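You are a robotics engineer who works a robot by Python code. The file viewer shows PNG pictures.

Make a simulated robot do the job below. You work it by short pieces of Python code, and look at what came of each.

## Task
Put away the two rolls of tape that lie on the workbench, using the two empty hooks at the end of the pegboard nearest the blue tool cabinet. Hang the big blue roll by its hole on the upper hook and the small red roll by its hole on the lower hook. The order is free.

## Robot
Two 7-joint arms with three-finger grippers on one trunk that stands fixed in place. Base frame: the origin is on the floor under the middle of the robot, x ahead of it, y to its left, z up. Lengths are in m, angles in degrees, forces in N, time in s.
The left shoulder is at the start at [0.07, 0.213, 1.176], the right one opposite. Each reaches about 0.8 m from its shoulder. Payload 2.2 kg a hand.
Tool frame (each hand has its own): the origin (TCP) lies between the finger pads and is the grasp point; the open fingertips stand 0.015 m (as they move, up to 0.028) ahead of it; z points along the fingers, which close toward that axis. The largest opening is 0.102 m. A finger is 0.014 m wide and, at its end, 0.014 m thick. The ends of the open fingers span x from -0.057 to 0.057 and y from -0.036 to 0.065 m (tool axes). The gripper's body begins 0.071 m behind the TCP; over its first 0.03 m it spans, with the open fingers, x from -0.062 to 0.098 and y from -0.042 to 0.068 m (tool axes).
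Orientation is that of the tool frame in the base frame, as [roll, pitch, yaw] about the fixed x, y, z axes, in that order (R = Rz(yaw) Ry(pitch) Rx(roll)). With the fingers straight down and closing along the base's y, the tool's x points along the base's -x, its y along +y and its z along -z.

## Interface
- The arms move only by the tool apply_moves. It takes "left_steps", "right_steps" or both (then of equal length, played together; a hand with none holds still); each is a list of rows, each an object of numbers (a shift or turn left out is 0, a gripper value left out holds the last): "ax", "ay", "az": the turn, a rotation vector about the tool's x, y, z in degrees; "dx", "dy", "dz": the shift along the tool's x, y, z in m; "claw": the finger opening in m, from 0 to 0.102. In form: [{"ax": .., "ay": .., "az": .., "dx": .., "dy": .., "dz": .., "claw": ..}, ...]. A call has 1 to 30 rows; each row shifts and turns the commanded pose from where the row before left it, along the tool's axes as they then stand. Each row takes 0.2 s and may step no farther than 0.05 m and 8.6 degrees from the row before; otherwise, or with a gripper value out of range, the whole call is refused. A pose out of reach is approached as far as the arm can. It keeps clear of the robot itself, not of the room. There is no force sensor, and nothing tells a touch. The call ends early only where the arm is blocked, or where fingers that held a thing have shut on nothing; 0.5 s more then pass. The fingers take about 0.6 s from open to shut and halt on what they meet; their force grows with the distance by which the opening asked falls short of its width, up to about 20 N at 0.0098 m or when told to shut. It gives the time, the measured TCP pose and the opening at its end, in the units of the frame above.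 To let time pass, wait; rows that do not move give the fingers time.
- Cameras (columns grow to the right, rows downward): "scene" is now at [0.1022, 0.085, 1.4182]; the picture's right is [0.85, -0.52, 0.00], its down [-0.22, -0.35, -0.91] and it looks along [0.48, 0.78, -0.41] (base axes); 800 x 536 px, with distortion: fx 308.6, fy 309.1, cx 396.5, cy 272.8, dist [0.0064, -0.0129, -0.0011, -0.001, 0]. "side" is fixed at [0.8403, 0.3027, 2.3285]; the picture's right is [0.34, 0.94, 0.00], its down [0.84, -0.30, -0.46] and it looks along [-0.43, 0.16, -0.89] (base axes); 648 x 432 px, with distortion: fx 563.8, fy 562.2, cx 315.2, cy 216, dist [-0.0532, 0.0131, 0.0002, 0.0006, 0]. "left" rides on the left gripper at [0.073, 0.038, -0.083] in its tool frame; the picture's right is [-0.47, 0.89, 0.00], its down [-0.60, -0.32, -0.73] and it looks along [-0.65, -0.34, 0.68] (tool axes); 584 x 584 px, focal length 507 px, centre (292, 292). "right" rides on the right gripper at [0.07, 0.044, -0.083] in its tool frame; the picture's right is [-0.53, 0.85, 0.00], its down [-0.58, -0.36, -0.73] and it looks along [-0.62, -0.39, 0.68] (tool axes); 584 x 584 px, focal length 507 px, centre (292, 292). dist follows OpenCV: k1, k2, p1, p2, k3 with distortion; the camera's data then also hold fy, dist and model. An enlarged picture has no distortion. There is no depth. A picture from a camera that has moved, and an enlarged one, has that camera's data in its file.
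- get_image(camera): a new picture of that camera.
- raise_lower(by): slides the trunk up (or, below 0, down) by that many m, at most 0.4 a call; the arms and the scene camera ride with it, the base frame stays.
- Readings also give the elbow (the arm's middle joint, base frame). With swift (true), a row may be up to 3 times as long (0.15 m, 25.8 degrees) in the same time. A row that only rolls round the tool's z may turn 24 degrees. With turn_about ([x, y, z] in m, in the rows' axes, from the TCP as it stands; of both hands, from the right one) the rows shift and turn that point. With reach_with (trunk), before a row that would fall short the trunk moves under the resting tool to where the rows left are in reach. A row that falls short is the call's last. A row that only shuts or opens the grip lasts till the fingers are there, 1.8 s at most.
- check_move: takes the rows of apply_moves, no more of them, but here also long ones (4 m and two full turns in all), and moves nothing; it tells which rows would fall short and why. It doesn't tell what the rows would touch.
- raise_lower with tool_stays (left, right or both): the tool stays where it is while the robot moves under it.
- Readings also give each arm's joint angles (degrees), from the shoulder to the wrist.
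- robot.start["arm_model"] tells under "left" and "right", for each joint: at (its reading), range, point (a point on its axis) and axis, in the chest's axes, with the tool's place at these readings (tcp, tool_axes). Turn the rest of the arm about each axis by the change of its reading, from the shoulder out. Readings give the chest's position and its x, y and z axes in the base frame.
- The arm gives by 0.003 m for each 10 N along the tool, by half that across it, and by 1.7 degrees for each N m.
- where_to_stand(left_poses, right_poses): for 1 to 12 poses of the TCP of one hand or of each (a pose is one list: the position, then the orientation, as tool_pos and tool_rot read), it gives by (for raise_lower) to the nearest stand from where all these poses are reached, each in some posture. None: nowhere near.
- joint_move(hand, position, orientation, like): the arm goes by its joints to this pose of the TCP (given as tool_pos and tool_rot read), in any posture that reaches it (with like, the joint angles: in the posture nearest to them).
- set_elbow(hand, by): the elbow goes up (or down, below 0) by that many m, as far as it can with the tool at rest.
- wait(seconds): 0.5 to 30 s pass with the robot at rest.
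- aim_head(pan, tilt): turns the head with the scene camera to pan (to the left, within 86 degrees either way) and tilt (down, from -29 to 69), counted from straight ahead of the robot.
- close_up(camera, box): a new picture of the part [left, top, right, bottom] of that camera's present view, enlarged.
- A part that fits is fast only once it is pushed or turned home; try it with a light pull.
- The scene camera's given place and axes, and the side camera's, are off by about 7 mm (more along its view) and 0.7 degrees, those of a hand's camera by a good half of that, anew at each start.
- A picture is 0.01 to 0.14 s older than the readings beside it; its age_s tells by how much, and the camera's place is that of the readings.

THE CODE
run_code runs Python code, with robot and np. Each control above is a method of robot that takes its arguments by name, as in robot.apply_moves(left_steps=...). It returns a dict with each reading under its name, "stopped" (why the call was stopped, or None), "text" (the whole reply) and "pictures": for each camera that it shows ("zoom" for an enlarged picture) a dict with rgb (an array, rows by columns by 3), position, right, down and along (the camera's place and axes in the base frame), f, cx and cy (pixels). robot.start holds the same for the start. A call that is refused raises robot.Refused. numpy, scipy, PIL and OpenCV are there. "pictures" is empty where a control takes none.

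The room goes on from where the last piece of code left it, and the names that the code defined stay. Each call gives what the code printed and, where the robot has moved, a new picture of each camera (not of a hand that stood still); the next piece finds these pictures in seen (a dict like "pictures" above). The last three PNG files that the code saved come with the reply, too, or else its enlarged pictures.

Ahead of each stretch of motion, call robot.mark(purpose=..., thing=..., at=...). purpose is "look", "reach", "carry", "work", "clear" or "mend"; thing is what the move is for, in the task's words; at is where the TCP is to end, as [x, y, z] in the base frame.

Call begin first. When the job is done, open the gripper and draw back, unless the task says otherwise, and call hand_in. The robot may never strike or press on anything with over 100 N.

Request:
begin()

```text
The code runs in /workdir/runs/start0.
time: 0.0
left_tool_pos: [0.3104, 0.2143, 1.3601]
left_tool_rot: [180.0, 0.2, -179.8]
left_width: 0.0999
left_joint angles: [-6.3, 146.0, 50.7, 86.0, -28.8, 114.6, -138.6]
left_elbow: [0.115, 0.3625, 1.4346]
right_tool_pos: [0.4938, -0.1038, 1.2621]
right_tool_rot: [-180.0, 0.0, 180.0]
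right_width: 0.0995
right_joint angles: [125.0, 17.2, -89.4, 60.5, -64.6, 115.2, -130.8]
right_elbow: [0.3138, -0.2749, 1.349]
trunk travel left (down, up): [-0.714, 0.226]
chest position: [0.0003, 0.0003, 1.1763]
chest axes: [[1.0, 0.0, 0.0], [0.0, 1.0, 0.0], [0.0, 0.0, 1.0]]
head pan, tilt: [58.5, 24.5]
at 0 s; pictures: scene, right, left, side
```

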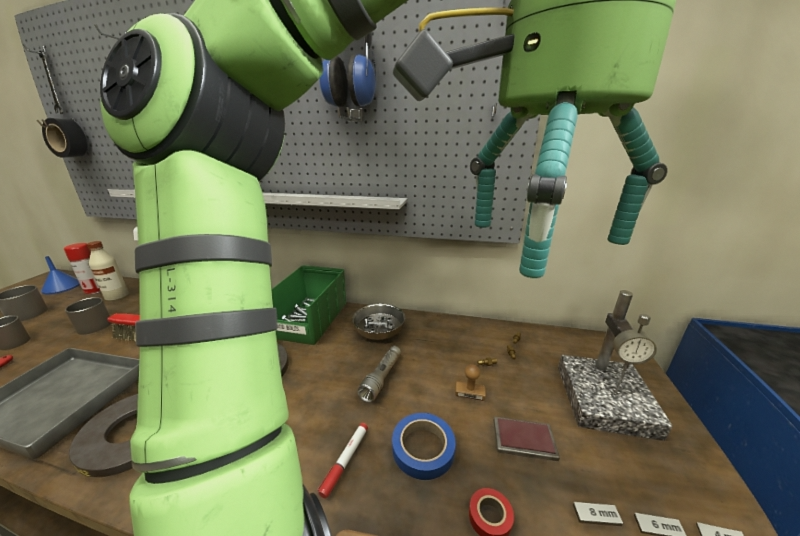

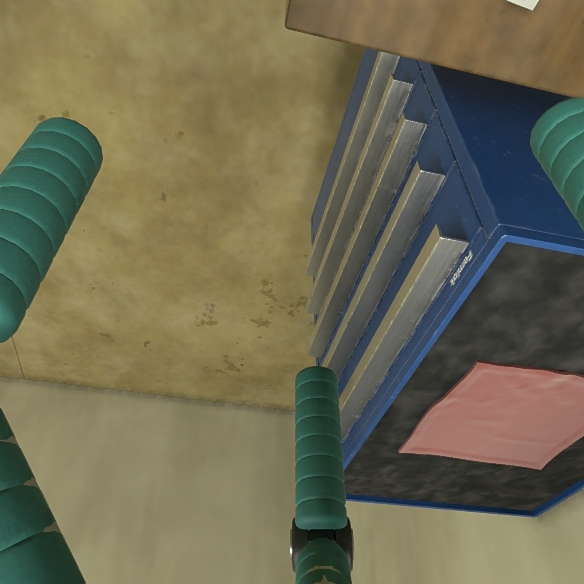

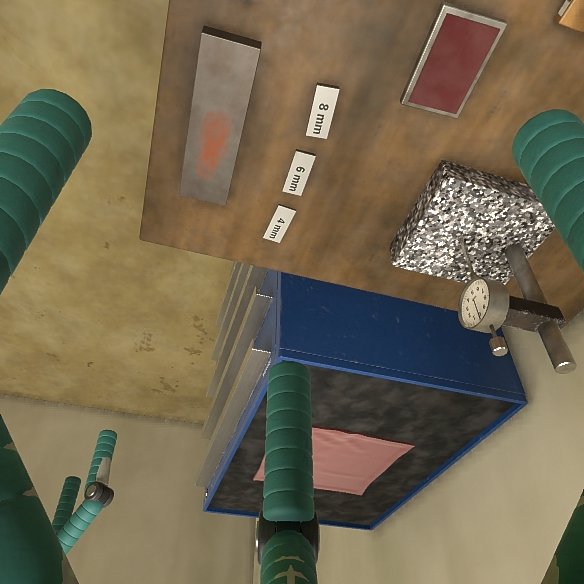

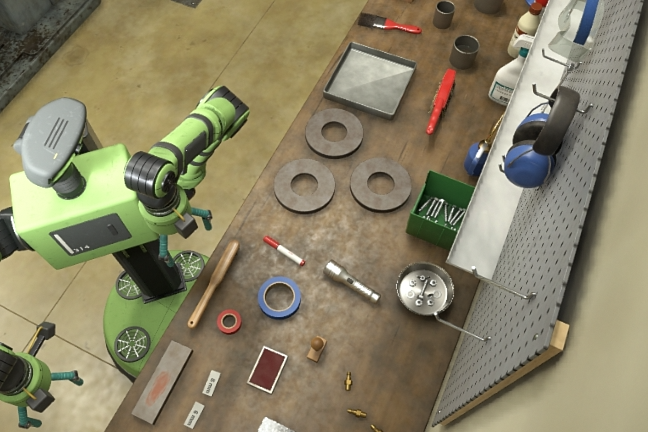

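```python
import pprint
s=robot.start
for k,v in s.items():
    if k!='pictures': print(k, v)
for c,p in s['pictures'].items():
    print(c,{k:v for k,v in p.items() if k!='rgb'})
z1=robot.close_up(camera='side',box=[420,240,570,360])
z2=robot.close_up(camera='side',box=[200,260,320,350])
z3=robot.close_up(camera='scene',box=[440,70,600,250])
for z in (z1,z2,z3): print({k:(v if k!='rgb' else v.shape) for k,v in z['pictures']['zoom'].items()})
```

```text
stopped None
text time: 0.0
left_tool_pos: [0.3104, 0.2143, 1.3601]
left_tool_rot: [180.0, 0.2, -179.8]
left_width: 0.0999
left_joint angles: [-6.3, 146.0, 50.7, 86.0, -28.8, 114.6, -138.6]
left_elbow: [0.115, 0.3625, 1.4346]
right_tool_pos: [0.4938, -0.1038, 1.2621]
right_tool_rot: [-180.0, 0.0, 180.0]
right_width: 0.0995
right_joint angles: [125.0, 17.2, -89.4, 60.5, -64.6, 115.2, -130.8]
right_elbow: [0.3138, -0.2749, 1.349]
trunk travel left (down, up): [-0.714, 0.226]
chest position: [0.0003, 0.0003, 1.1763]
chest axes: [[1.0, 0.0, 0.0], [0.0, 1.0, 0.0], [0.0, 0.0, 1.0]]
head pan, tilt: [58.5, 24.5]
time 0.0
left_tool_pos [0.3104, 0.2143, 1.3601]
left_tool_rot [180.0, 0.2, -179.8]
left_width 0.0999
left_joint angles [-6.3, 146.0, 50.7, 86.0, -28.8, 114.6, -138.6]
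left_elbow [0.115, 0.3625, 1.4346]
right_tool_pos [0.4938, -0.1038, 1.2621]
right_tool_rot [-180.0, 0.0, 180.0]
right_width 0.0995
right_joint angles [125.0, 17.2, -89.4, 60.5, -64.6, 115.2, -130.8]
right_elbow [0.3138, -0.2749, 1.349]
trunk travel left (down, up) [-0.714, 0.226]
chest position [0.0003, 0.0003, 1.1763]
chest axes [[1.0, 0.0, 0.0], [0.0, 1.0, 0.0], [0.0, 0.0, 1.0]]
head pan, tilt [58.5, 24.5]
arm_model {'left': {'at': [-6.34, 146.01, 50.67, 85.96, -28.81, 114.58, -138.6], 'range': [[-66.0, 170.0], [-23.0, 147.0], [-147.0, 147.0], [2.0, 144.0], [-164.0, 164.0], [-115.0, 115.0], [-172.0, 172.0]], 'point': [[0.07, 0.1462, 0.0], [0.07, 0.2133, 0.0], [0.0783, 0.2639, 0.0746], [0.1171, 0.3635, 0.2589], [0.1791, 0.3273, 0.3189], [0.3083, 0.2137, 0.3978], [0.3084, 0.2136, 0.3428]], 'axis': [[0.0, -1.0, 0.0], [0.9939, 0.0, -0.1104], [-0.0915, -0.5591, -0.824], [0.7297, 0.5254, -0.4376], [-0.6824, 0.6004, -0.417], [0.6604, 0.7509, 0.0005], [-0.0012, 0.0004, 1.0]], 'slides': [False, False, False, False, False, False, False], 'tcp': [0.3086, 0.2136, 0.1843], 'tool_axes': [[-1.0, -0.0013, -0.0012], [-0.0013, 1.0, -0.0004], [0.0012, -0.0004, -1.0]]}, 'right': {'at': [125.0, 17.2, -89.37, 60.48, -64.56, 115.16, -130.76], 'range': [[-66.0, 170.0], [-23.0, 147.0], [-147.0, 147.0], [2.0, 144.0], [-164.0, 164.0], [-115.0, 115.0], [-172.0, 172.0]], 'point': [[0.07, -0.1462, 0.0], [0.07, -0.2133, 0.0], [0.1408, -0.24, 0.0496], [0.3128, -0.275, 0.1704], [0.3817, -0.2348, 0.2194], [0.4935, -0.1051, 0.3], [0.4935, -0.105, 0.245]], 'axis': [[0.0, -1.0, 0.0], [0.5735, 0.0, -0.8192], [0.7825, -0.2957, 0.5479], [-0.5762, -0.0105, 0.8173], [0.5908, 0.6856, 0.4253], [-0.7575, 0.6528, 0.0], [0.0001, 0.0001, -1.0]], 'slides': [False, False, False, False, False, False, False], 'tcp': [0.4935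, -0.105, 0.0865], 'tool_axes': [[-1.0, -0.0002, -0.0001], [-0.0002, 1.0, 0.0001], [0.0001, 0.0001, -1.0]]}}
scene {'position': array([0.1022, 0.085 , 1.4182]), 'right': array([ 0.8522, -0.5232,  0.    ]), 'down': array([-0.2169, -0.3532, -0.91  ]), 'along': array([ 0.4762,  0.7755, -0.4145]), 'f': 308.6, 'cx': 396.5, 'cy': 272.8, 'fy': 309.1, 'dist': array([ 0.0064, -0.0129, -0.0011, -0.001 ,  0.    ]), 'model': 'radial', 'age_s': 0.113}
right {'position': array([ 0.4242, -0.0611,  1.3454]), 'right': array([ 5.331e-01,  8.460e-01, -3.000e-04]), 'down': array([ 0.5775, -0.3636,  0.731 ]), 'along': array([ 0.6183, -0.3898, -0.6824]), 'f': 506.8, 'cx': 292.0, 'cy': 292.0, 'age_s': 0.1}
left {'position': array([0.2363, 0.2534, 1.4424]), 'right': array([ 4.629e-01,  8.865e-01, -7.000e-04]), 'down': array([ 0.6037, -0.3146,  0.7325]), 'along': array([ 0.6491, -0.3395, -0.6808]), 'f': 506.8, 'cx': 292.0, 'cy': 292.0, 'age_s': 0.099}
side {'position': array([0.8403, 0.3027, 2.3285]), 'right': array([0.3375, 0.9413, 0.    ]), 'down': array([ 0.8358, -0.2996, -0.4601]), 'along': array([-0.4331,  0.1553, -0.8879]), 'f': 563.8, 'cx': 315.2, 'cy': 216.0, 'fy': 562.2, 'dist': array([-0.0532,  0.0131,  0.0002,  0.0006,  0.    ]), 'model': 'radial', 'age_s': 0.116}
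{'position': array([0.8403, 0.3027, 2.3285]), 'right': array([0.3375, 0.9413, 0.    ]), 'down': array([ 0.8358, -0.2996, -0.4601]), 'along': array([-0.4331,  0.1553, -0.8879]), 'f': 2013.5, 'cx': -324.3, 'cy': -86.2, 'age_s': 0.116, 'rgb': (436, 648, 3)}
{'position': array([0.8403, 0.3027, 2.3285]), 'right': array([0.3375, 0.9413, 0.    ]), 'down': array([ 0.8358, -0.2996, -0.4601]), 'along': array([-0.4331,  0.1553, -0.8879]), 'f': 2704.1, 'cx': 590.3, 'cy': -211.9, 'age_s': 0.116, 'rgb': (436, 648, 3)}
{'position': array([0.1022, 0.085 , 1.4182]), 'right': array([ 0.8522, -0.5232,  0.    ]), 'down': array([-0.2169, -0.3532, -0.91  ]), 'along': array([ 0.4762,  0.7755, -0.4145]), 'f': 920.1, 'cx': 30.1, 'cy': 605.0, 'age_s': 0.113, 'rgb': (538, 800, 3)}
at 0 s; pictures: 002_zoom.png, 003_zoom.png, 004_zoom.png
```

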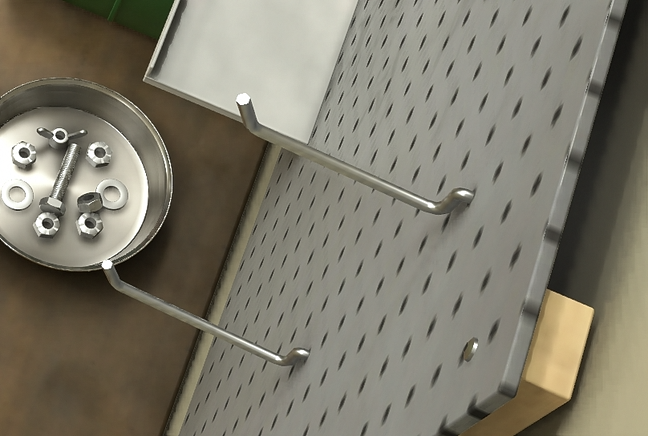

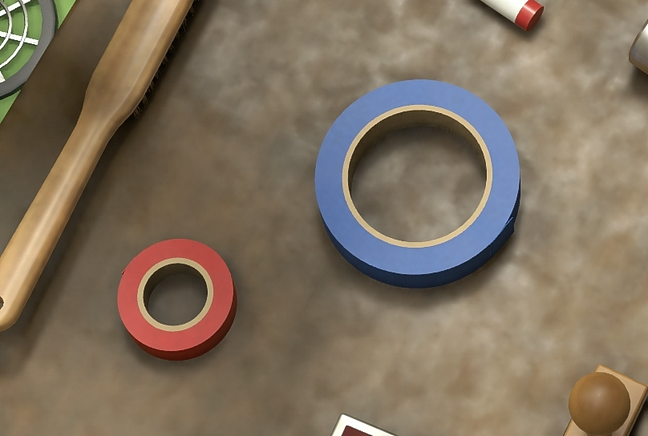

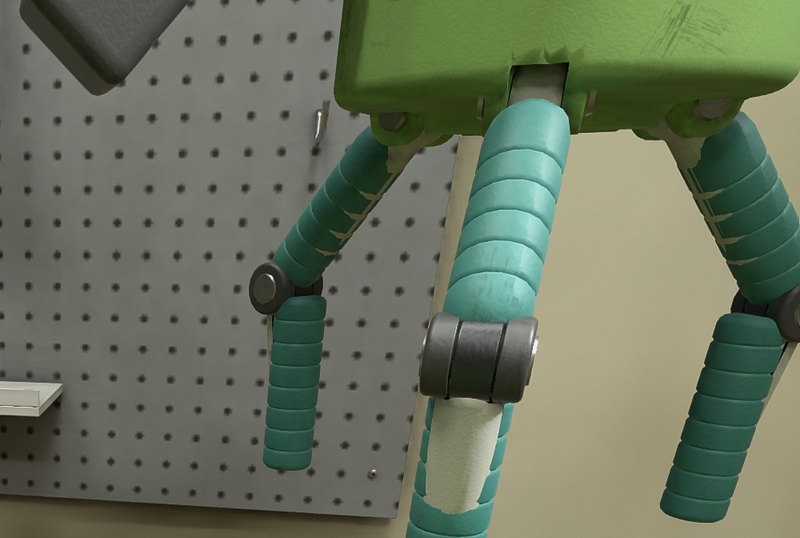

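```python
import cv2
from PIL import Image
from scipy.spatial.transform import Rotation as Rot
np.set_printoptions(precision=4,suppress=True)
def ray(p,u,v):
    if 'dist' in p:
        K=np.array([[p['f'],0,p['cx']],[0,p.get('fy',p['f']),p['cy']],[0,0,1]])
        x,y=cv2.undistortPoints(np.array([[[u,v]]],float),K,np.array(p['dist'],float))[0,0]
    else:
        x=(u-p['cx'])/p['f'];y=(v-p['cy'])/p['f']
    d=np.array(p['along'])+x*np.array(p['right'])+y*np.array(p['down'])
    return np.array(p['position'],float),d/np.linalg.norm(d)
def proj(p,X):
    X=np.atleast_2d(X)-p['position']
    c=np.stack([X@p['right'],X@p['down'],X@p['along']],1)
    K=np.array([[p['f'],0,p['cx']],[0,p.get('fy',p['f']),p['cy']],[0,0,1]])
    return cv2.projectPoints(c,np.zeros(3),np.zeros(3),K,np.array(p.get('dist',np.zeros(5)),float))[0][:,0]
def tri(*rs):
    A=np.zeros((3,3));b=np.zeros(3)
    for o,d in rs:
        M=np.eye(3)-np.outer(d,d);A+=M;b+=M@o
    X=np.linalg.solve(A,b)
    return X,[float(np.linalg.norm(np.cross(X-o,d))) for o,d in rs]
def onz(r,z):
    o,d=r;return o+d*(z-o[2])/d[2]
def ony(r,y):
    o,d=r;return o+d*(y-o[1])/d[1]
Z=lambda cam,box: robot.close_up(camera=cam,box=box)['pictures']['zoom']
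sh=z1['pictures']['zoom'];sr=z2['pictures']['zoom']
cr=Z('scene',[370,400,540,536])
ch=Z('scene',[450,80,540,140])
cb=Z('scene',[300,0,560,260])
```

```text
at 0 s; pictures: 005_zoom.png, 006_zoom.png, 007_zoom.png
```

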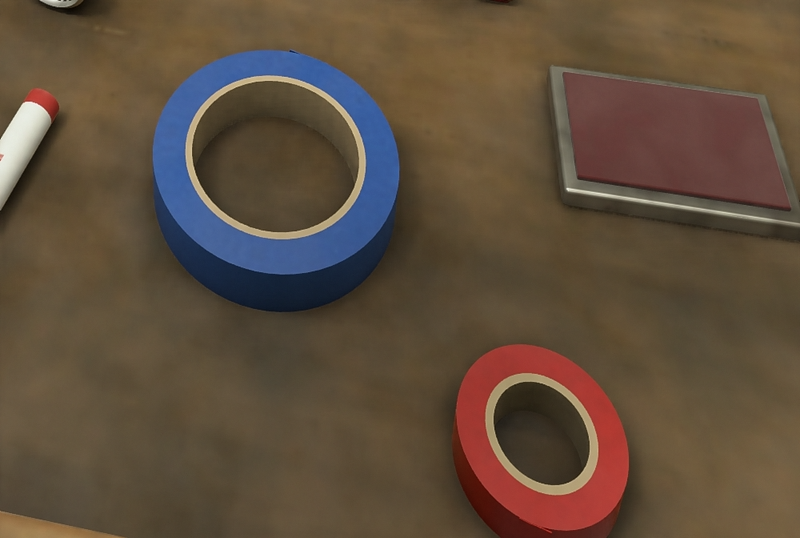

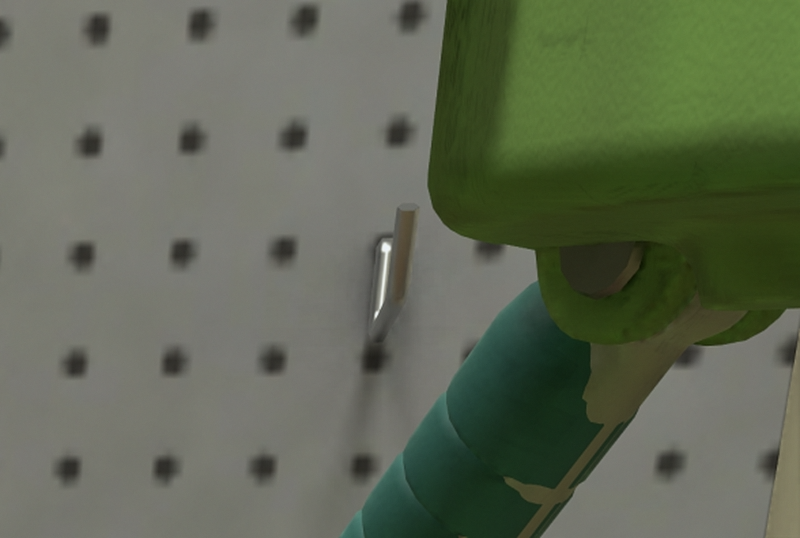

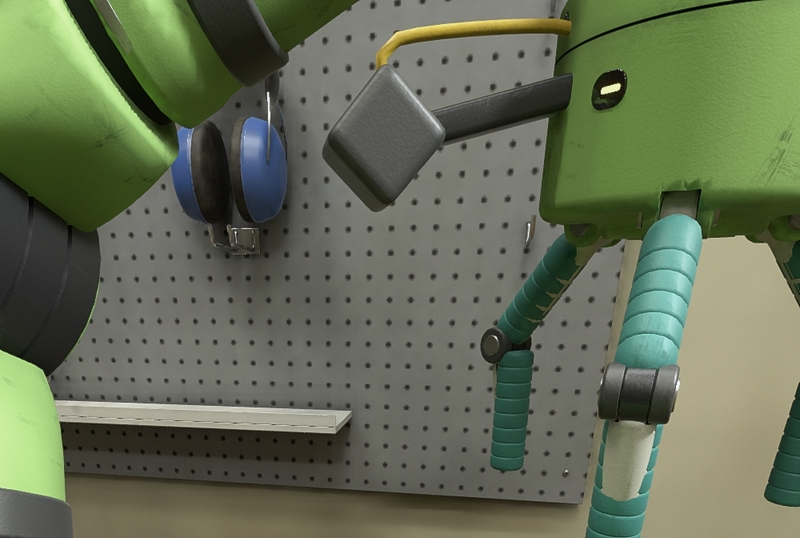

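```python
B,e=tri(ray(sr,417.5,176),ray(cr,276,157));print('blue',B,e)
R_,e=tri(ray(sr,176,294),ray(cr,542,433));print('red',R_,e)
for n,a,b in [('tip',(107,264),(408,207)),('bend',(114,283),(399,298)),('root',(304,355),(385,243)),('rootbend',(284,362),(377,333))]:
    print(n,*tri(ray(sh,*a),ray(ch,*b)))
def circ(P):
    P=np.array(P)[:,:2];A=np.c_[2*P,np.ones(len(P))];s=np.linalg.lstsq(A,(P**2).sum(1),rcond=None)[0]
    r=np.sqrt(s[2]+s[0]**2+s[1]**2);return s[:2],r
print('blue outer', circ([onz(ray(sr,*q),B[2]) for q in [(315,180),(418,79),(521,175),(418,274)]]), circ([onz(ray(cr,*q),B[2]) for q in [(153,155),(272,50),(399,165),(282,274)]]))
print('blue inner', circ([onz(ray(sr,*q),B[2]) for q in [(348,178),(418,110),(487,175),(418,242)]]), circ([onz(ray(cr,*q),B[2]) for q in [(193,153),(274,81),(359,160),(280,232)]]))
print('red outer', circ([onz(ray(sr,*q),R_[2]) for q in [(118,296),(178,238),(234,293),(176,351)]]), circ([onz(ray(cr,*q),R_[2]) for q in [(456,410),(522,344),(629,460),(565,531)]]))
print('red inner', circ([onz(ray(sr,*q),R_[2]) for q in [(144,296),(177,263),(208,293),(176,325)]]), circ([onz(ray(cr,*q),R_[2]) for q in [(494,420),(530,381),(590,445),(555,485)]]))
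print('bench edge?', [onz(ray(s['pictures']['side'],*q),0.92) for q in [(104,431),(366,0),(432,431)]])
```

```text
blue [0.3433 0.3812 0.915 ] [0.0014660000657380793, 0.0014660000657380184]
red [0.3622 0.2381 0.9118] [0.0009191419332954352, 0.0009191419332953621]
tip [0.645  0.5776 1.4688] [0.005365376368342677, 0.005365376368342761]
bend [0.6503 0.5823 1.4509] [0.005122871569666115, 0.005122871569666276]
root [0.7097 0.642  1.467 ] [0.006477450028748394, 0.0064774500287485565]
rootbend [0.707  0.6396 1.4465] [0.005783897369005428, 0.005783897369005352]
blue outer (array([0.3437, 0.3805]), np.float64(0.056233935026326835)) (array([0.3441, 0.3851]), np.float64(0.05684588586461613))
blue inner (array([0.3438, 0.3802]), np.float64(0.038005465373493974)) (array([0.3442, 0.3849]), np.float64(0.038468417962763166))
red outer (array([0.3626, 0.2373]), np.float64(0.031198861047788642)) (array([0.362 , 0.2395]), np.float64(0.03147661795535282))
red inner (array([0.3625, 0.2373]), np.float64(0.017162244239266)) (array([0.3622, 0.2395]), np.float64(0.017528949009413507))
bench edge? [array([ 0.5272, -0.1187,  0.92  ]), array([-0.6011,  1.0108,  0.92  ]), array([0.7875, 0.6152, 0.92  ])]
at 0 s; pictures: none, as the robot has not moved
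```

```python
n=np.array([np.cos(np.radians(45)),np.sin(np.radians(45)),0]); t=np.array([-n[1],n[0],0]); up=np.array([0,0,1.])
W=np.stack([n,t,up])
def onp(r,nn,c):
    o,d=r;return o+d*(c-o@nn)/(d@nn)
L={}
for nm,a,b in [('tip',(107,264),(408,207)),('bend',(114,283),(399,298)),('root',(304,355),(385,243)),('rootbend',(284,362),(377,333))]:
    X,_=tri(ray(sh,*a),ray(ch,*b));L[nm]=X;print(nm,W@X,'side only',W@onp(ray(sh,*a),n,X@n))
for nm,a in [('tip',(243,100)),('bend',(252,127)),('root',(468,196)),('rootbend',(439,208))]:
    X=onp(ray(sh,*a),n,L[nm]@n);print('upper',nm,X,W@X)
print('blue',W@B,'red',W@R_)
# roll heights: bottom of inner wall (far side) in scene view
for z in (0.89,0.885,0.88,0.875):
    print(z,np.linalg.norm(onz(ray(cr,274,117),z)[:2]-[0.3442,0.3849]),np.linalg.norm(onz(ray(cr,284,311),z)[:2]-[0.3442,0.3849]),np.linalg.norm(onz(ray(cr,525,410),z)[:2]-[0.3622,0.2395]),np.linalg.norm(onz(ray(sr,177,361),z)[:2]-[0.3626,0.2373]),np.linalg.norm(onz(ray(sr,420,288),z)[:2]-[0.3437,0.3805]))
sg=Z('side',[110,140,250,280])
sg2=Z('side',[0,310,140,432])
su=Z('side',[440,250,550,320])
```

```text
tip [ 0.8646 -0.0477  1.4688] side only [ 0.8646 -0.0523  1.4658]
bend [ 0.8716 -0.0481  1.4509] side only [ 0.8716 -0.0523  1.4475]
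root [ 0.9558 -0.0479  1.467 ] side only [ 0.9558 -0.0538  1.4642]
rootbend [ 0.9522 -0.0477  1.4465] side only [ 0.9522 -0.0528  1.4437]
upper tip [0.6831 0.5396 1.7673] [ 0.8646 -0.1014  1.7673]
upper bend [0.687  0.5456 1.7497] [ 0.8716 -0.1     1.7497]
upper root [0.7131 0.6386 1.6672] [ 0.9558 -0.0527  1.6672]
upper rootbend [0.7097 0.6369 1.6469] [ 0.9522 -0.0514  1.6469]
blue [0.5123 0.0268 0.915 ] red [ 0.4245 -0.0877  0.9118]
0.89 0.038351942821909825 0.05667375224456108 0.019243319663329775 0.03052960557608072 0.05615849666719472
0.885 0.04235938773333729 0.05359370606237429 0.02208957336668285 0.02916755414120206 0.05463123772000279
0.88 0.04636737484448521 0.05051812659436747 0.024979448773049393 0.027828900389764183 0.05310558702121087
0.875 0.050375774740369327 0.04744788244791305 0.027899393902289363 0.026517188078705737 0.05158168727429472
at 0 s; pictures: 008_zoom.png, 009_zoom.png, 010_zoom.png
```

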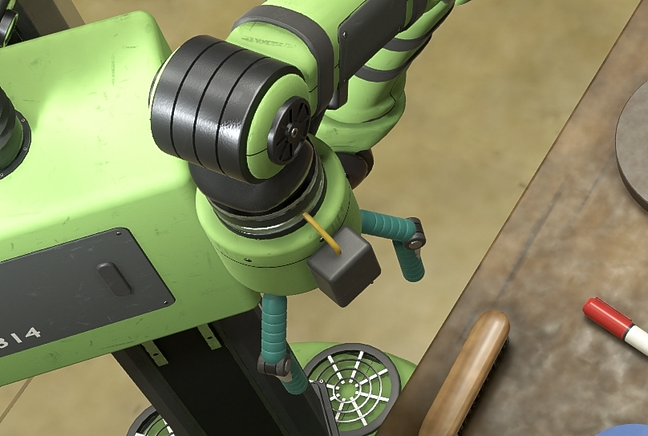

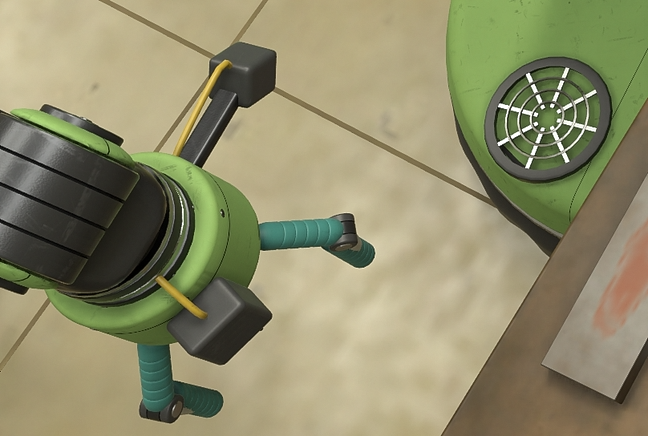

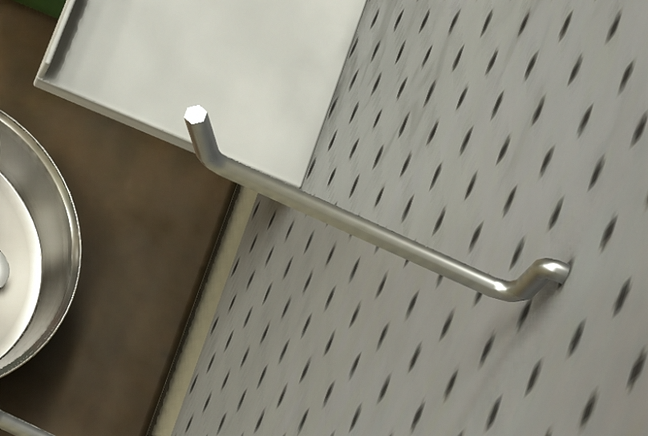

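```python
for nm,a in [('tip',(196,114)),('bend',(215,162)),('root',(563,270)),('rootbend',(512,291))]:
    X=onp(ray(su,*a),t,-0.0523);print('upper',nm,X,W@X)
for nm,a in [('tip',(107,264)),('bend',(114,283)),('root',(304,355)),('rootbend',(284,362))]:
    X=onp(ray(sh,*a),t,-0.0523);print('lower',nm,X,W@X)
AM=s['arm_model']['left']
q0=np.array(AM['at']);rng=np.array(AM['range']);PT=np.array(AM['point']);AX=np.array(AM['axis']);AX=AX/np.linalg.norm(AX,axis=1)[:,None]
def fk(q,cz=1.1763,full=False):
    R=np.eye(3);p=np.zeros(3);pts=[]
    for i in range(7):
        pts.append(R@PT[i]+p)
        Ri=Rot.from_rotvec(AX[i]*np.radians(q[i]-q0[i])).as_matrix()
        p=R@(PT[i]-Ri@PT[i])+p;R=R@Ri
    c=np.array([0,0,cz])
    out=(R@np.array(AM['tcp'])+p+c,R@np.array(AM['tool_axes']).T)
    return out+(np.array(pts)+c,) if full else out
print(fk(s['left_joint angles'],full=True))
print(robot.where_to_stand.__doc__, robot.check_move.__doc__)
import inspect
print([m for m in dir(robot) if not m.startswith('_')])
```

```text
upper tip [0.6553 0.5813 1.6694] [ 0.8744 -0.0523  1.6694]
upper bend [0.6618 0.5878 1.651 ] [ 0.8836 -0.0523  1.651 ]
upper root [0.7131 0.6392 1.6676] [ 0.9562 -0.0523  1.6676]
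upper rootbend [0.7099 0.636  1.6485] [ 0.9517 -0.0523  1.6485]
lower tip [0.6483 0.5743 1.4659] [ 0.8645 -0.0523  1.4659]
lower bend [0.6533 0.5793 1.4475] [ 0.8716 -0.0523  1.4475]
lower root [0.7133 0.6393 1.4603] [ 0.9564 -0.0523  1.4603]
lower rootbend [0.7105 0.6365 1.4422] [ 0.9524 -0.0523  1.4422]
(array([0.3083, 0.2135, 1.3607]), array([[-1.    , -0.0005,  0.0015],
       [-0.0005,  1.    , -0.    ],
       [-0.0015, -0.    , -1.    ]]), array([[0.07  , 0.1462, 1.1763],
       [0.07  , 0.2133, 1.1763],
       [0.0782, 0.2639, 1.2509],
       [0.1169, 0.3635, 1.4352],
       [0.1788, 0.3273, 1.4952],
       [0.3079, 0.2136, 1.5742],
       [0.308 , 0.2135, 1.5192]]))
None None
['Refused', 'start']
at 0 s; pictures: none, as the robot has not moved
```

```python
from scipy.optimize import least_squares
def Rdown(ang):  # tool down, tool +y pointing at base heading ang
    y=np.array([np.cos(np.radians(ang)),np.sin(np.radians(ang)),0]);z=-up
    return np.stack([np.cross(y,z),y,z],1)
def Rhang(roll=0,tilt=0):
    R=np.stack([t,up,n],1)
    return Rot.from_rotvec(-t*np.radians(tilt)).as_matrix()@R@Rot.from_euler('z',roll,degrees=True).as_matrix()
rpy=lambda R: Rot.from_matrix(R).as_euler('xyz',degrees=True)
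P6=lambda p,R:[float(x) for x in list(p)+list(rpy(R))]
Wp=lambda a,b,c: W.T@np.array([a,b,c])
poses=[P6(Wp(0.461,0.027,0.922),Rdown(45)),P6(Wp(0.461,0.027,1.05),Rdown(45)),P6(Wp(0.4245,-0.088,0.92),Rdown(45)),
 P6(Wp(0.82,-0.05,1.605),Rhang()),P6(Wp(0.91,-0.05,1.605),Rhang()),P6(Wp(0.91,-0.05,1.56),Rhang()),P6(Wp(0.80,-0.05,1.46),Rhang()),P6(Wp(0.90,-0.05,1.43),Rhang())]
print(robot.where_to_stand(left_poses=poses)['text'])
def ik(p,R,qs,cz,w=0.002,ref=None):
    ref=np.array(qs if ref is None else ref,float)
    def f(q):
        a,b=fk(q,cz)
        return np.r_[(a-p)*100,Rot.from_matrix(b@R.T).as_rotvec()*30,w*(q-ref)]
    r=least_squares(f,np.clip(qs,rng[:,0]+.1,rng[:,1]-.1),bounds=(rng[:,0],rng[:,1]))
    return r.x,np.linalg.norm(r.fun[:6])
def follow(q,p0,R0,p1,R1,c0,c1,N=12):
    rv=Rot.from_matrix(R1@R0.T).as_rotvec();em=0
    for k in range(1,N+1):
        u=k/N
        q,e=ik(p0+(p1-p0)*u,Rot.from_rotvec(rv*u).as_matrix()@R0,q,c0+(c1-c0)*u);em=max(em,e)
    return q,em
p0,R0=fk(q0);cz=1.1763+0.21
q1,e=follow(q0,p0,R0,p0,R0,1.1763,cz);print(q1.round(),e,fk(q1,cz,True)[2][3])
for ang in (45,90,135):
    Rg=Rdown(ang);pg=np.r_[B[:2],0.922]-0.051*Rg[:,1]
    q2,e=follow(q1,p0,R0,pg,Rg,cz,cz);print(ang,q2.round(),e,fk(q2,cz,True)[2][3])
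    for roll in (0,-45,-90,45):
        Rh=Rhang(roll);ph=Wp(0.90,-0.05,1.655)-0.051*Rh[:,1]
        q3,e=follow(q2,pg,Rg,ph,Rh,cz,cz);print('   ',roll,q3.round(),round(e,3),fk(q3,cz,True)[2][3])
```

```text
by: None
[ -11.  131.   41.  129.  -44.   82. -126.] 0.00010253798847010953 [0.1301 0.4287 1.5907]
45 [ -66.  129.   -0.  119. -125.   21. -146.] 4.194992496642888 [0.2557 0.4472 1.4375]
    0 [ -36.  147.    8.   55. -128.   32. -172.] 1.514 [0.244  0.3743 1.575 ]
    -45 [ -50.  147.   39.   35. -123.   38. -156.] 0.005 [0.2856 0.3625 1.5382]
    -90 [ -61.  147.   89.   27. -151.   45. -131.] 1.264 [0.3053 0.3535 1.5159]
    45 [ -31.  147.  -13.   58. -162.   17. -172.] 6.944 [0.2209 0.383  1.5869]
90 [ -66.  140.   -0.  116. -116.   15. -100.] 5.091776337633208 [0.2924 0.4077 1.4538]
    0 [ -36.  147.    8.   55. -128.   32. -172.] 1.514 [0.244  0.3743 1.575 ]
    -45 [ -50.  147.   39.   35. -123.   38. -156.] 0.004 [0.2856 0.3625 1.5382]
    -90 [ -61.  147.   89.   27. -151.   45. -131.] 1.264 [0.3053 0.3535 1.5158]
    45 [ -31.  147.  -13.   58. -162.   17. -172.] 6.959 [0.2209 0.383  1.5869]
135 [-66. 142.  -0. 110. -94.  13. -76.] 5.474358357340922 [0.2999 0.3975 1.4572]
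    0 [ -36.  147.    8.   55. -128.   32. -172.] 1.514 [0.244  0.3743 1.575 ]
    -45 [ -50.  147.   39.   35. -123.   38. -156.] 0.594 [0.2856 0.3625 1.5382]
    -90 [ -61.  147.   89.   27. -151.   45. -131.] 1.264 [0.3053 0.3535 1.5158]
    45 [ -31.  147.  -13.   58. -162.   17. -172.] 6.709 [0.2209 0.383  1.5869]
at 0 s; pictures: scene, side
```

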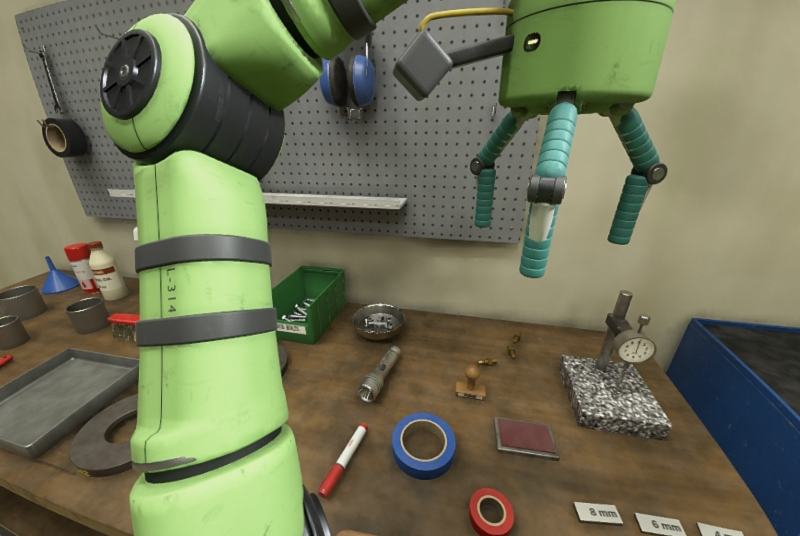

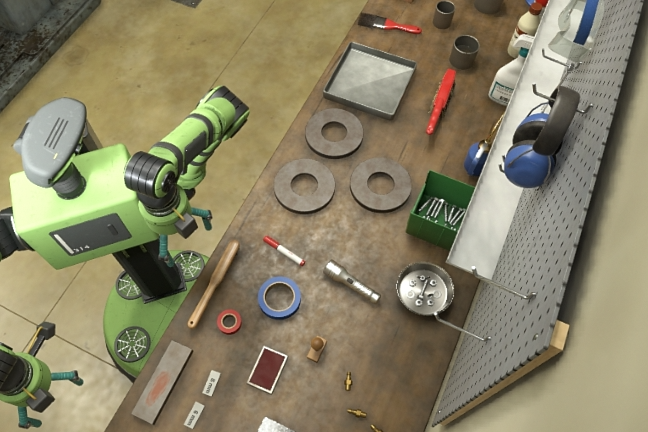

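```python
for p in poses:
    print(np.round(p,3),robot.where_to_stand(left_poses=[p])['text'])
for tilt in (5,10,15,20):
  for roll in (0,):
    ps=[P6(Wp(0.90,-0.05,1.60),Rhang(roll,tilt))]
    print(tilt,roll,robot.where_to_stand(left_poses=ps)['text'],'| all',robot.where_to_stand(left_poses=ps+poses[:3]+poses[6:])['text'])
def sols(p,R,cz,N=40):
    out=[];rs=np.random.RandomState(0)
    for i in range(N):
        q,e=ik(p,R,rs.uniform(rng[:,0],rng[:,1]),cz,w=0.002*100/(rng[:,1]-rng[:,0]),ref=rng.mean(1))
        if e<0.05 and not any(np.abs(q-o).max()<10 for o in out): out.append(q)
    return out
for nm,p,R in [('blue',Wp(0.461,0.027,0.922),Rdown(45)),('red',Wp(0.4245,-0.088,0.92),Rdown(45)),('up',Wp(0.90,-0.05,1.60),Rhang()),('low',Wp(0.88,-0.05,1.46),Rhang())]:
    for q in sols(p,R,cz,20): print(nm,q.round(),fk(q,cz,True)[2][3])
```

```text
[  0.307   0.345   0.922 180.      0.    135.   ] by: 0.0
[  0.307   0.345   1.05  180.      0.    135.   ] by: 0.0
[  0.362   0.238   0.92  180.      0.    135.   ] by: 0.0
[  0.615   0.544   1.605  90.      0.    135.   ] by: 0.2
[  0.679   0.608   1.605  90.      0.    135.   ] by: None
[  0.679   0.608   1.56   90.      0.    135.   ] by: 0.2
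[  0.601   0.53    1.46   90.      0.    135.   ] by: 0.1
[  0.672   0.601   1.43   90.      0.    135.   ] by: 0.2
5 0 by: 0.2 | all by: 0.2
10 0 by: 0.2 | all by: 0.2
15 0 by: 0.2 | all by: 0.2
20 0 by: 0.2 | all by: 0.2
blue [ 89.  -7. 147. 113. 122.  40.  14.] [0.3709 0.19   1.3595]
blue [ 18.  72. -60. 113.  55. -62.  -1.] [0.1197 0.4932 1.2814]
blue [ 12. -23.  53. 113. 156. 101.  78.] [0.1473 0.1165 1.1098]
blue [  62.   73. -112.  113. -122.   51. -172.] [0.1638 0.4946 1.3239]
blue [  75.  -23.  127.  113.  -56.  -59. -150.] [0.3416 0.1166 1.2931]
red [ 32.  53. -67. 108.  50. -76.   8.] [0.186  0.4376 1.2188]
red [  4. -23.  25. 108. 157. 101. 105.] [0.1166 0.1068 1.1065]
red [  53.   55.  -95.  108. -124.   65. -163.] [0.226  0.4434 1.2658]
up [ 93.  39. -29.  49.  -6. -53. -60.] [0.3119 0.392  1.4231]
up [ 108.   48.  -73.   49. -164.   52.  140.] [0.2787 0.4192 1.463 ]
up [ 97.   9.  45.  49. 128.  37.  80.] [0.3591 0.2831 1.444 ]
up [135.  12. 142.  49. 101.  -9.   7.] [0.2906 0.2925 1.5784]
up [-43. 140.  32.  49.  49. -39. -12.] [0.2517 0.3955 1.5463]
low [ 64.  49. -26.  75.  -8. -58. -41.] [0.2657 0.4342 1.3177]
low [ 64.  13.  27.  75. 151.  45.  91.] [0.3422 0.296  1.2819]
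low [127.   2. 134.  75.  25. -24. 101.] [0.3229 0.2452 1.5501]
low [ -40.  143.    4.   75. -151.   45. -143.] [0.2474 0.3914 1.5555]
low [-45. 129.  28.  75.  22. -52.  18.] [0.2315 0.4375 1.5106]
at 0 s; pictures: scene, side
```

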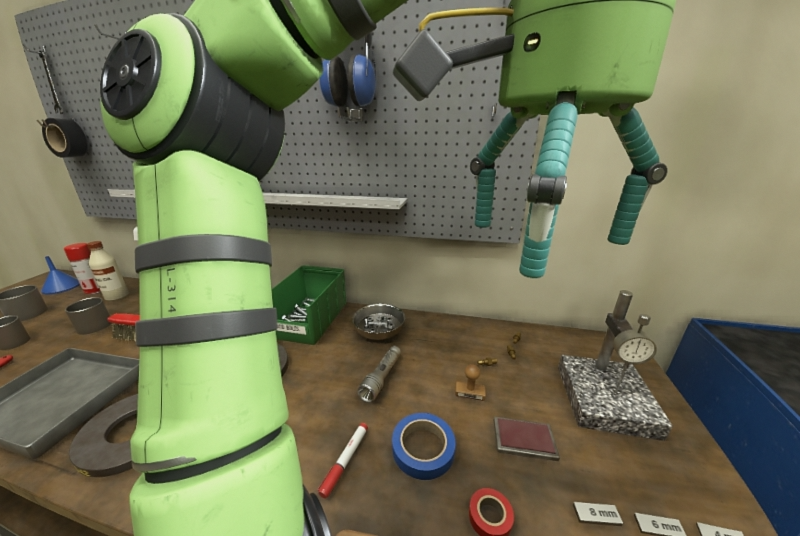

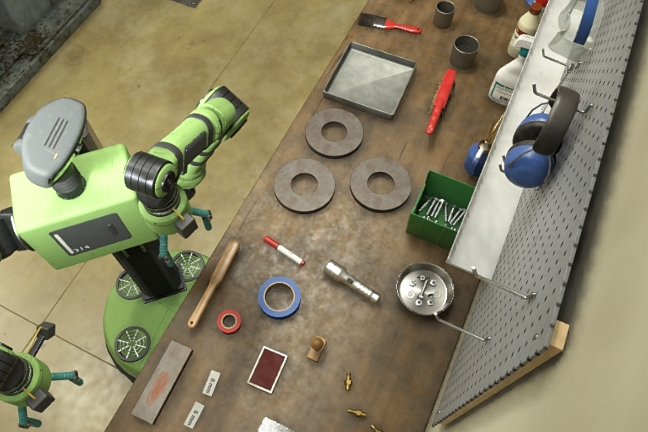

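```python
def pose_of(r): return np.array(r['left_tool_pos']),Rot.from_euler('xyz',r['left_tool_rot'],degrees=True).as_matrix()
def rows_from(p,R,wps):
    rows=[]
    for w in wps:
        d=R.T@(w[0]-p);a=np.degrees(Rot.from_matrix(R.T@w[1]).as_rotvec())
        row=dict(dx=float(d[0]),dy=float(d[1]),dz=float(d[2]),ax=float(a[0]),ay=float(a[1]),az=float(a[2]))
        if len(w)>2 and w[2] is not None: row['claw']=float(w[2])
        rows.append(row);p,R=w[0],w[1]
    return rows
pc,Rc=pose_of(s)
for ang in (45,90,135):
    Rg=Rdown(ang);pg=np.r_[B[:2],0.922]-0.051*Rg[:,1]
    print(ang,robot.check_move(left_steps=rows_from(pc,Rc,[(pg+0.12*up,Rg),(pg,Rg)]))['text'])
for c,qs in ((1.1763,q0),(cz,q1),(cz,q0)):
    pre=Wp(0.461,0.027,1.03)
    for q in sols(pre,Rdown(45),c,20):
        a=fk(qs,c)[0];dev=0;zm=9;tl=0
        for u in np.linspace(0,1,21):
            p,R=fk(qs+(q-qs)*u,c);d=(pre-a)/np.linalg.norm(pre-a)
            dev=max(dev,np.linalg.norm(np.cross(p-a,d)));zm=min(zm,p[2]);tl=max(tl,np.degrees(np.arccos(np.clip(-R[2,2],-1,1))))
        qg,e=ik(Wp(0.461,0.027,0.922),Rdown(45),q,c)
        print(round(c,2),q.round(),fk(q,c,True)[2][3],'dev',round(dev,3),round(zm,3),round(tl),'grasp',qg.round(),round(e,3))
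```

```text
45 left hand would fall short: row 1, 2 (row 1: joint 7 at its end (1 is at the shoulder); short by 0.034 m and 4.0 degrees; another posture of the arm reaches the last pose; with reach_with the robot looks for a place from which the rows are in reach)
90 every row is in reach
135 every row is in reach
1.18 [ 35.  93. -21. 134. 102. -99.  -1.] [0.0902 0.5151 1.1943] dev 0.258 1.03 105 grasp [ 23.  93. -35. 135.  84. -80.  -1.] 0.001
1.18 [  9. 120. -10. 134. -67.  71. 170.] [0.074  0.4773 1.3249] dev 0.069 1.03 6 grasp [-23. 143. -17. 135. -72.  25. 172.] 0.004
1.18 [ 143.  -23.  127.  134. -124.  -53. -128.] [0.2547 0.1165 1.3962] dev 0.621 0.956 159 grasp [ 129.  -14.  137.  135.  -98.  -40. -147.] 0.001
1.18 [154. -14. 138. 134.  42.  43.  65.] [0.2198 0.1596 1.4342] dev 0.478 0.947 90 grasp [139.  -1. 147. 135.  69.  23.  42.] 0.002
1.18 [  10.   83.    9.  134.   99. -108.    1.] [0.1032 0.5135 1.152 ] dev 0.258 1.03 108 grasp [ -11.   72.   11.  135.   77. -101.   -4.] 0.001
1.39 [113.  -5. 147. 128. 107.  34.  14.] [0.358  0.2043 1.4799] dev 0.526 1.016 85 grasp [ 89.  -7. 147. 113. 122.  40.  14.] 0.0
1.39 [ 22.  84. -51. 128.  67. -71.   0.] [0.106  0.5113 1.3448] dev 0.222 1.03 80 grasp [ 16.  72. -57. 113.  54. -63.  -2.] 0.0
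1.39 [ -48.  115.    3.  128. -108.   43. -167.] [0.1854 0.4854 1.453 ] dev 0.068 1.03 3 grasp [ -66.  129.    0.  119. -125.   21. -146.] 4.192
1.39 [ 113.   -5.  147.  128.  -73.  -34. -166.] [0.358  0.2045 1.4799] dev 0.617 1.019 145 grasp [  89.   -7.  147.  113.  -58.  -40. -166.] 0.0
1.39 [-49. 110.   8. 128.  72. -49.  10.] [0.1678 0.4962 1.4335] dev 0.194 1.03 68 grasp [-66. 129.  -0. 119.  55. -21.  34.] 4.197
1.39 [113.  -5. 147. 128. 107.  34.  14.] [0.358  0.2043 1.4799] dev 0.555 1.003 74 grasp [ 89.  -7. 147. 113. 122.  40.  14.] 0.0
1.39 [ 22.  84. -51. 128.  67. -71.   0.] [0.106  0.5113 1.3448] dev 0.284 1.03 87 grasp [ 16.  72. -57. 113.  54. -63.  -2.] 0.0
1.39 [ -48.  115.    3.  128. -108.   43. -167.] [0.1854 0.4854 1.453 ] dev 0.151 1.03 13 grasp [ -66.  129.    0.  119. -125.   21. -146.] 4.192
1.39 [ 113.   -5.  147.  128.  -73.  -34. -166.] [0.358  0.2045 1.4799] dev 0.638 1.016 147 grasp [  89.   -7.  147.  113.  -58.  -40. -166.] 0.0
1.39 [-49. 110.   8. 128.  72. -49.  10.] [0.1678 0.4962 1.4335] dev 0.262 1.03 75 grasp [-66. 129.  -0. 119.  55. -21.  34.] 4.197
at 0 s; pictures: scene, side
```

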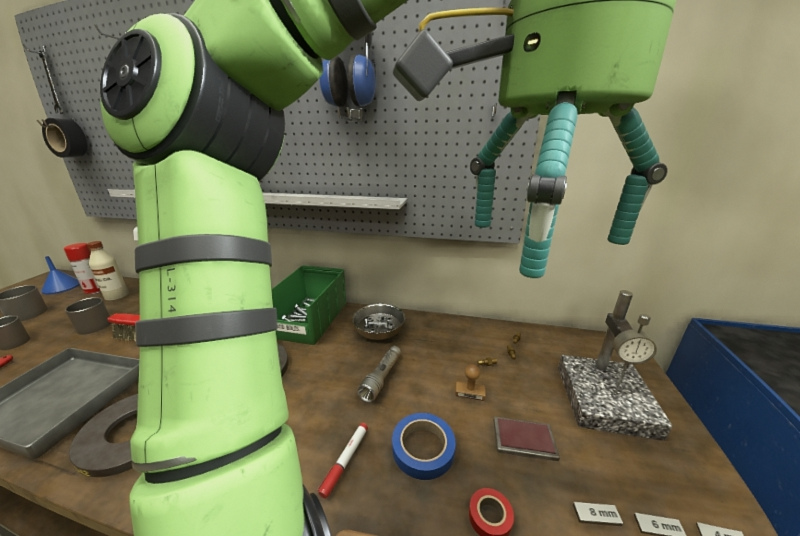

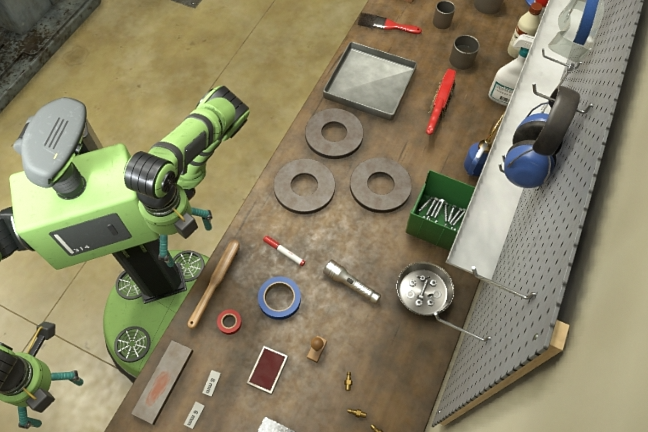

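```python
la=Z('left',[250,0,520,270])
ca=Z('scene',[480,400,760,536])
sa=Z('side',[160,330,310,432])
cg=z3['pictures']['zoom']
```

```text
at 0 s; pictures: 034_zoom.png, 035_zoom.png, 036_zoom.png
```

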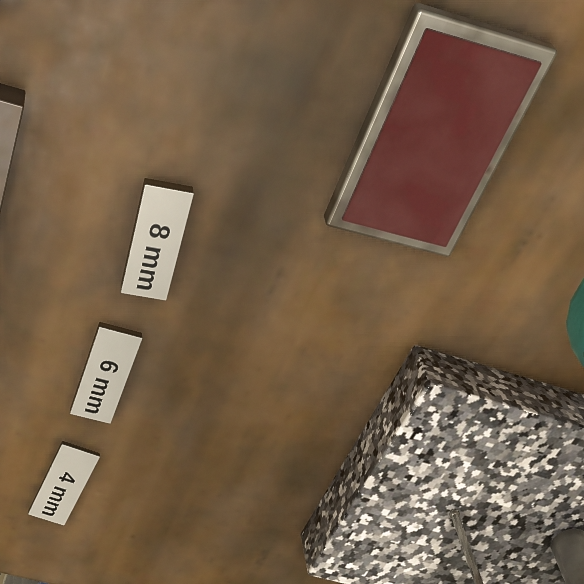

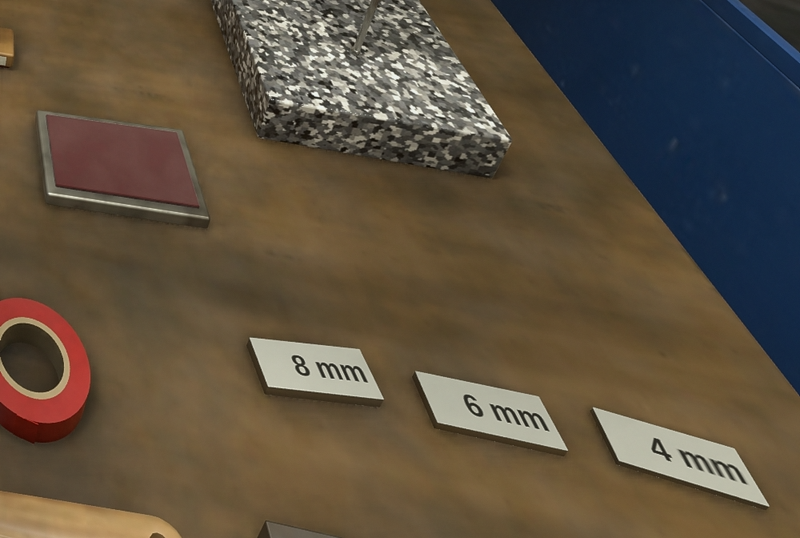

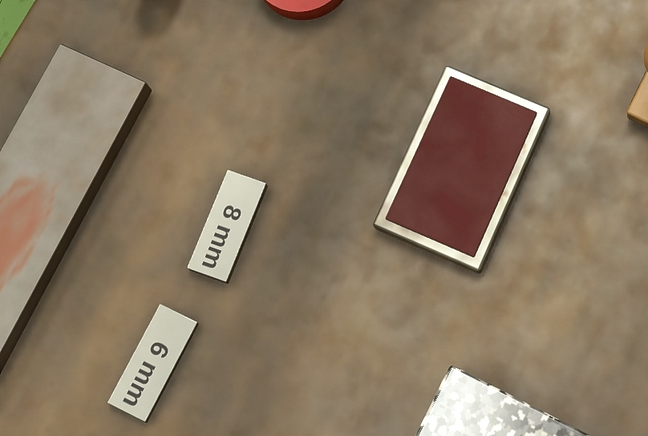

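```python
OBS=[]  # (camera, picture, name, u, v, sigma_px)
def add(cam,p,d,sg=1.5):
    for k,(u,v) in d.items(): OBS.append((cam,p,k,u,v,sg))
def quad(nm,pts): return {nm+k:q for k,q in zip(('TL','TR','BR','BL'),pts)}
add('scene',ca,{**quad('8',[(250,337.5),(359,348),(383,399.5),(268,387.5)]),**quad('6',[(416,371),(539,396),(567,450),(438,423)]),**quad('4',[(593,407),(733,447),(768,506),(619,461)]),**quad('ink',[(47,114),(176,133),(198,205),(55,185)])})
add('left',la,{**quad('8',[(193.5,192),(166,299.5),(121,292),(144,184)]),**quad('6',[(142,337),(110,423),(70,414),(98,327)]),**quad('4',[(99.5,457),(64,525),(28.5,515),(61.5,445)]),**quad('ink',[(541,63),(446,246),(342,220),(425,29)])})
add('side',sa,{**quad('8',[(266,183),(226,281),(188,267),(228,170)]),**quad('6',[(197,321),(145,420),(108,403),(161,304)]),**quad('ink',[(537,112),(474,256),(386,219),(450,76)])})
add('side',sh,{'Ltip':(107,264),'Lbend':(114,283),'Lroot':(304,355),'Lrb':(284,362)},2.5)
add('scene',ch,{'Ltip':(408,207),'Lbend':(399,298),'Lroot':(385,243),'Lrb':(377,333)},4)
add('side',su,{'Utip':(196,114),'Ubend':(215,162),'Uroot':(563,270),'Urb':(512,291)},3)
for k in ('8TL','6BR','inkTL','inkBR'):
    print(k,*tri(*[ray(o[1],o[3],o[4]) for o in OBS if o[2]==k]))
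pre=Wp(0.461,0.027,1.04)
robot.mark(purpose='reach',thing='big blue roll of tape',at=[float(x) for x in Wp(0.461,0.027,0.922)])
r=robot.raise_lower(by=0.205,tool_stays='left')
print(r['text'])
```

```text
8TL [0.4833 0.1813 0.9045] [0.001714808710104703, 0.0014260048175475418, 0.0012329934483058327]
6BR [0.5724 0.0635 0.9051] [0.0025339843087805927, 0.0021401187185429407, 0.0007867497668152717]
inkTL [0.4985 0.3469 0.9104] [0.0022648619239295153, 0.001491412023080386, 0.0020292306197435914]
inkBR [0.5284 0.2435 0.9107] [0.0029373889726404014, 0.0016650702711687574, 0.0019647375339608515]
time: 3.5
left_tool_pos: [0.3096, 0.2137, 1.36]
left_tool_rot: [180.0, 0.2, -179.8]
left_width: 0.0999
left_joint angles: [-10.1, 131.2, 40.9, 128.0, -42.9, 82.9, -125.9]
left_elbow: [0.1282, 0.4276, 1.5901]
right_tool_pos: [0.4929, -0.1047, 1.4665]
right_tool_rot: [-180.0, 0.0, 180.0]
right_width: 0.1
right_joint angles: [124.9, 17.3, -89.3, 60.7, -64.6, 115.1, -130.6]
right_elbow: [0.3154, -0.2733, 1.5458]
trunk travel left (down, up): [-0.919, 0.021]
chest position: [-0.0, 0.0001, 1.381]
chest axes: [[1.0, 0.0, 0.0001], [0.0, 1.0, -0.0001], [-0.0001, 0.0001, 1.0]]
head pan, tilt: [58.5, 24.5]
at 3 s; pictures: scene, right, side
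```

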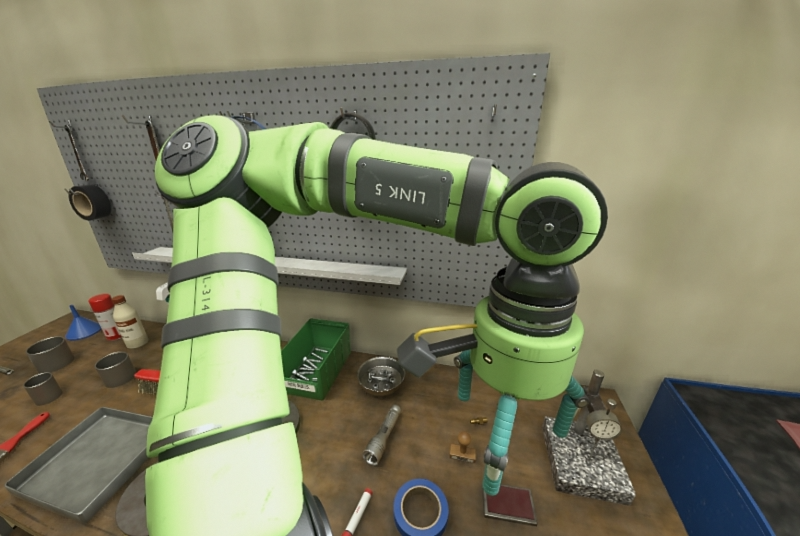

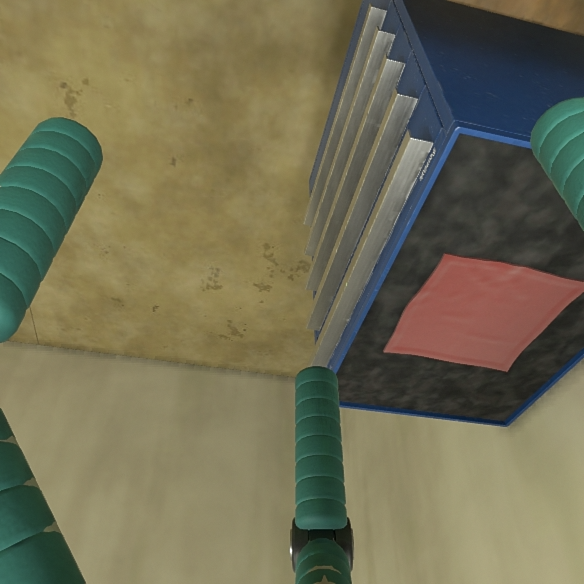

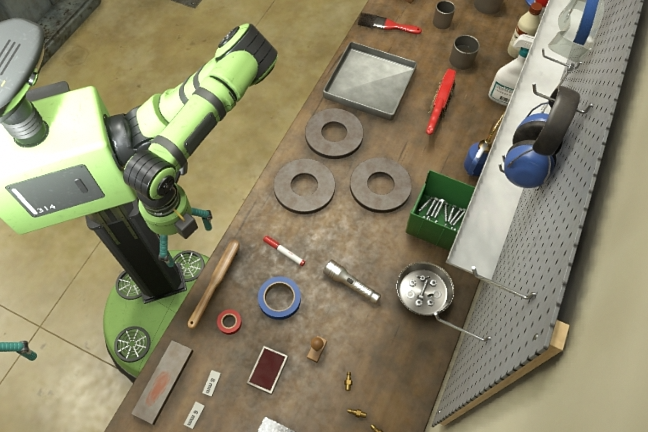

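```python
cz=r['chest position'][2];qn=np.array(r['left_joint angles'])
cu=Z('scene',[465,60,565,135])
ca2=Z('scene',[380,440,550,536])
for h in (1.02,1.05,1.1):
  pre=Wp(0.458,0.025,h)
  for seed in ([22,84,-51,128,67,-71,0],[10,70,-35,128,67,-71,0],[0,90,-30,128,67,-71,0],[30,70,-60,128,67,-71,0],[35,85,-65,128,67,-71,0]):
    q,e=ik(pre,Rdown(45),seed,cz)
    a=fk(qn,cz)[0];d=(pre-a)/np.linalg.norm(pre-a)
    P=np.array([fk(qn+(q-qn)*u,cz)[0] for u in np.linspace(0,1,21)])
    print(h,q.round(),np.linalg.norm(np.cross(P-a,d),axis=1).max().round(3),P[10])
```

```text
1.02 [ 22.  83. -51. 128.  66. -71.   1.] 0.222 [0.4895 0.2284 1.3917]
1.02 [  7.  82. -36. 128.  65. -74.  -0.] 0.225 [0.4929 0.2154 1.3943]
1.02 [  3.  80. -31. 128.  65. -75.  -1.] 0.227 [0.4944 0.2122 1.396 ]
1.02 [ 29.  84. -60. 128.  66. -70.   2.] 0.222 [0.4878 0.2362 1.3911]
1.02 [ 34.  84. -65. 128.  66. -70.   2.] 0.221 [0.4868 0.2416 1.3909]
1.05 [ 24.  86. -49. 131.  70. -74.   1.] 0.218 [0.4842 0.2198 1.4059]
1.05 [ 10.  85. -34. 131.  70. -75.   0.] 0.218 [0.4861 0.2045 1.4061]
1.05 [  4.  84. -28. 131.  70. -76.   0.] 0.219 [0.4871 0.1993 1.4069]
1.05 [ 32.  87. -58. 131.  71. -73.   1.] 0.218 [0.4832 0.2288 1.4064]
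1.05 [ 37.  87. -63. 131.  71. -73.   1.] 0.218 [0.4825 0.2347 1.4069]
1.1 [ 28.  91. -45. 135.  79. -78.   0.] 0.214 [0.4778 0.2095 1.4338]
1.1 [ 15.  91. -31. 135.  79. -78.   1.] 0.211 [0.4773 0.1914 1.4299]
1.1 [  7.  91. -23. 135.  79. -77.   1.] 0.21 [0.4765 0.1809 1.4274]
1.1 [ 37.  91. -53. 135.  79. -78.   0.] 0.216 [0.4776 0.2205 1.436 ]
1.1 [ 42.  91. -58. 135.  79. -78.   0.] 0.217 [0.4774 0.2269 1.4373]
at 3 s; pictures: 039_zoom.png, 040_zoom.png
```

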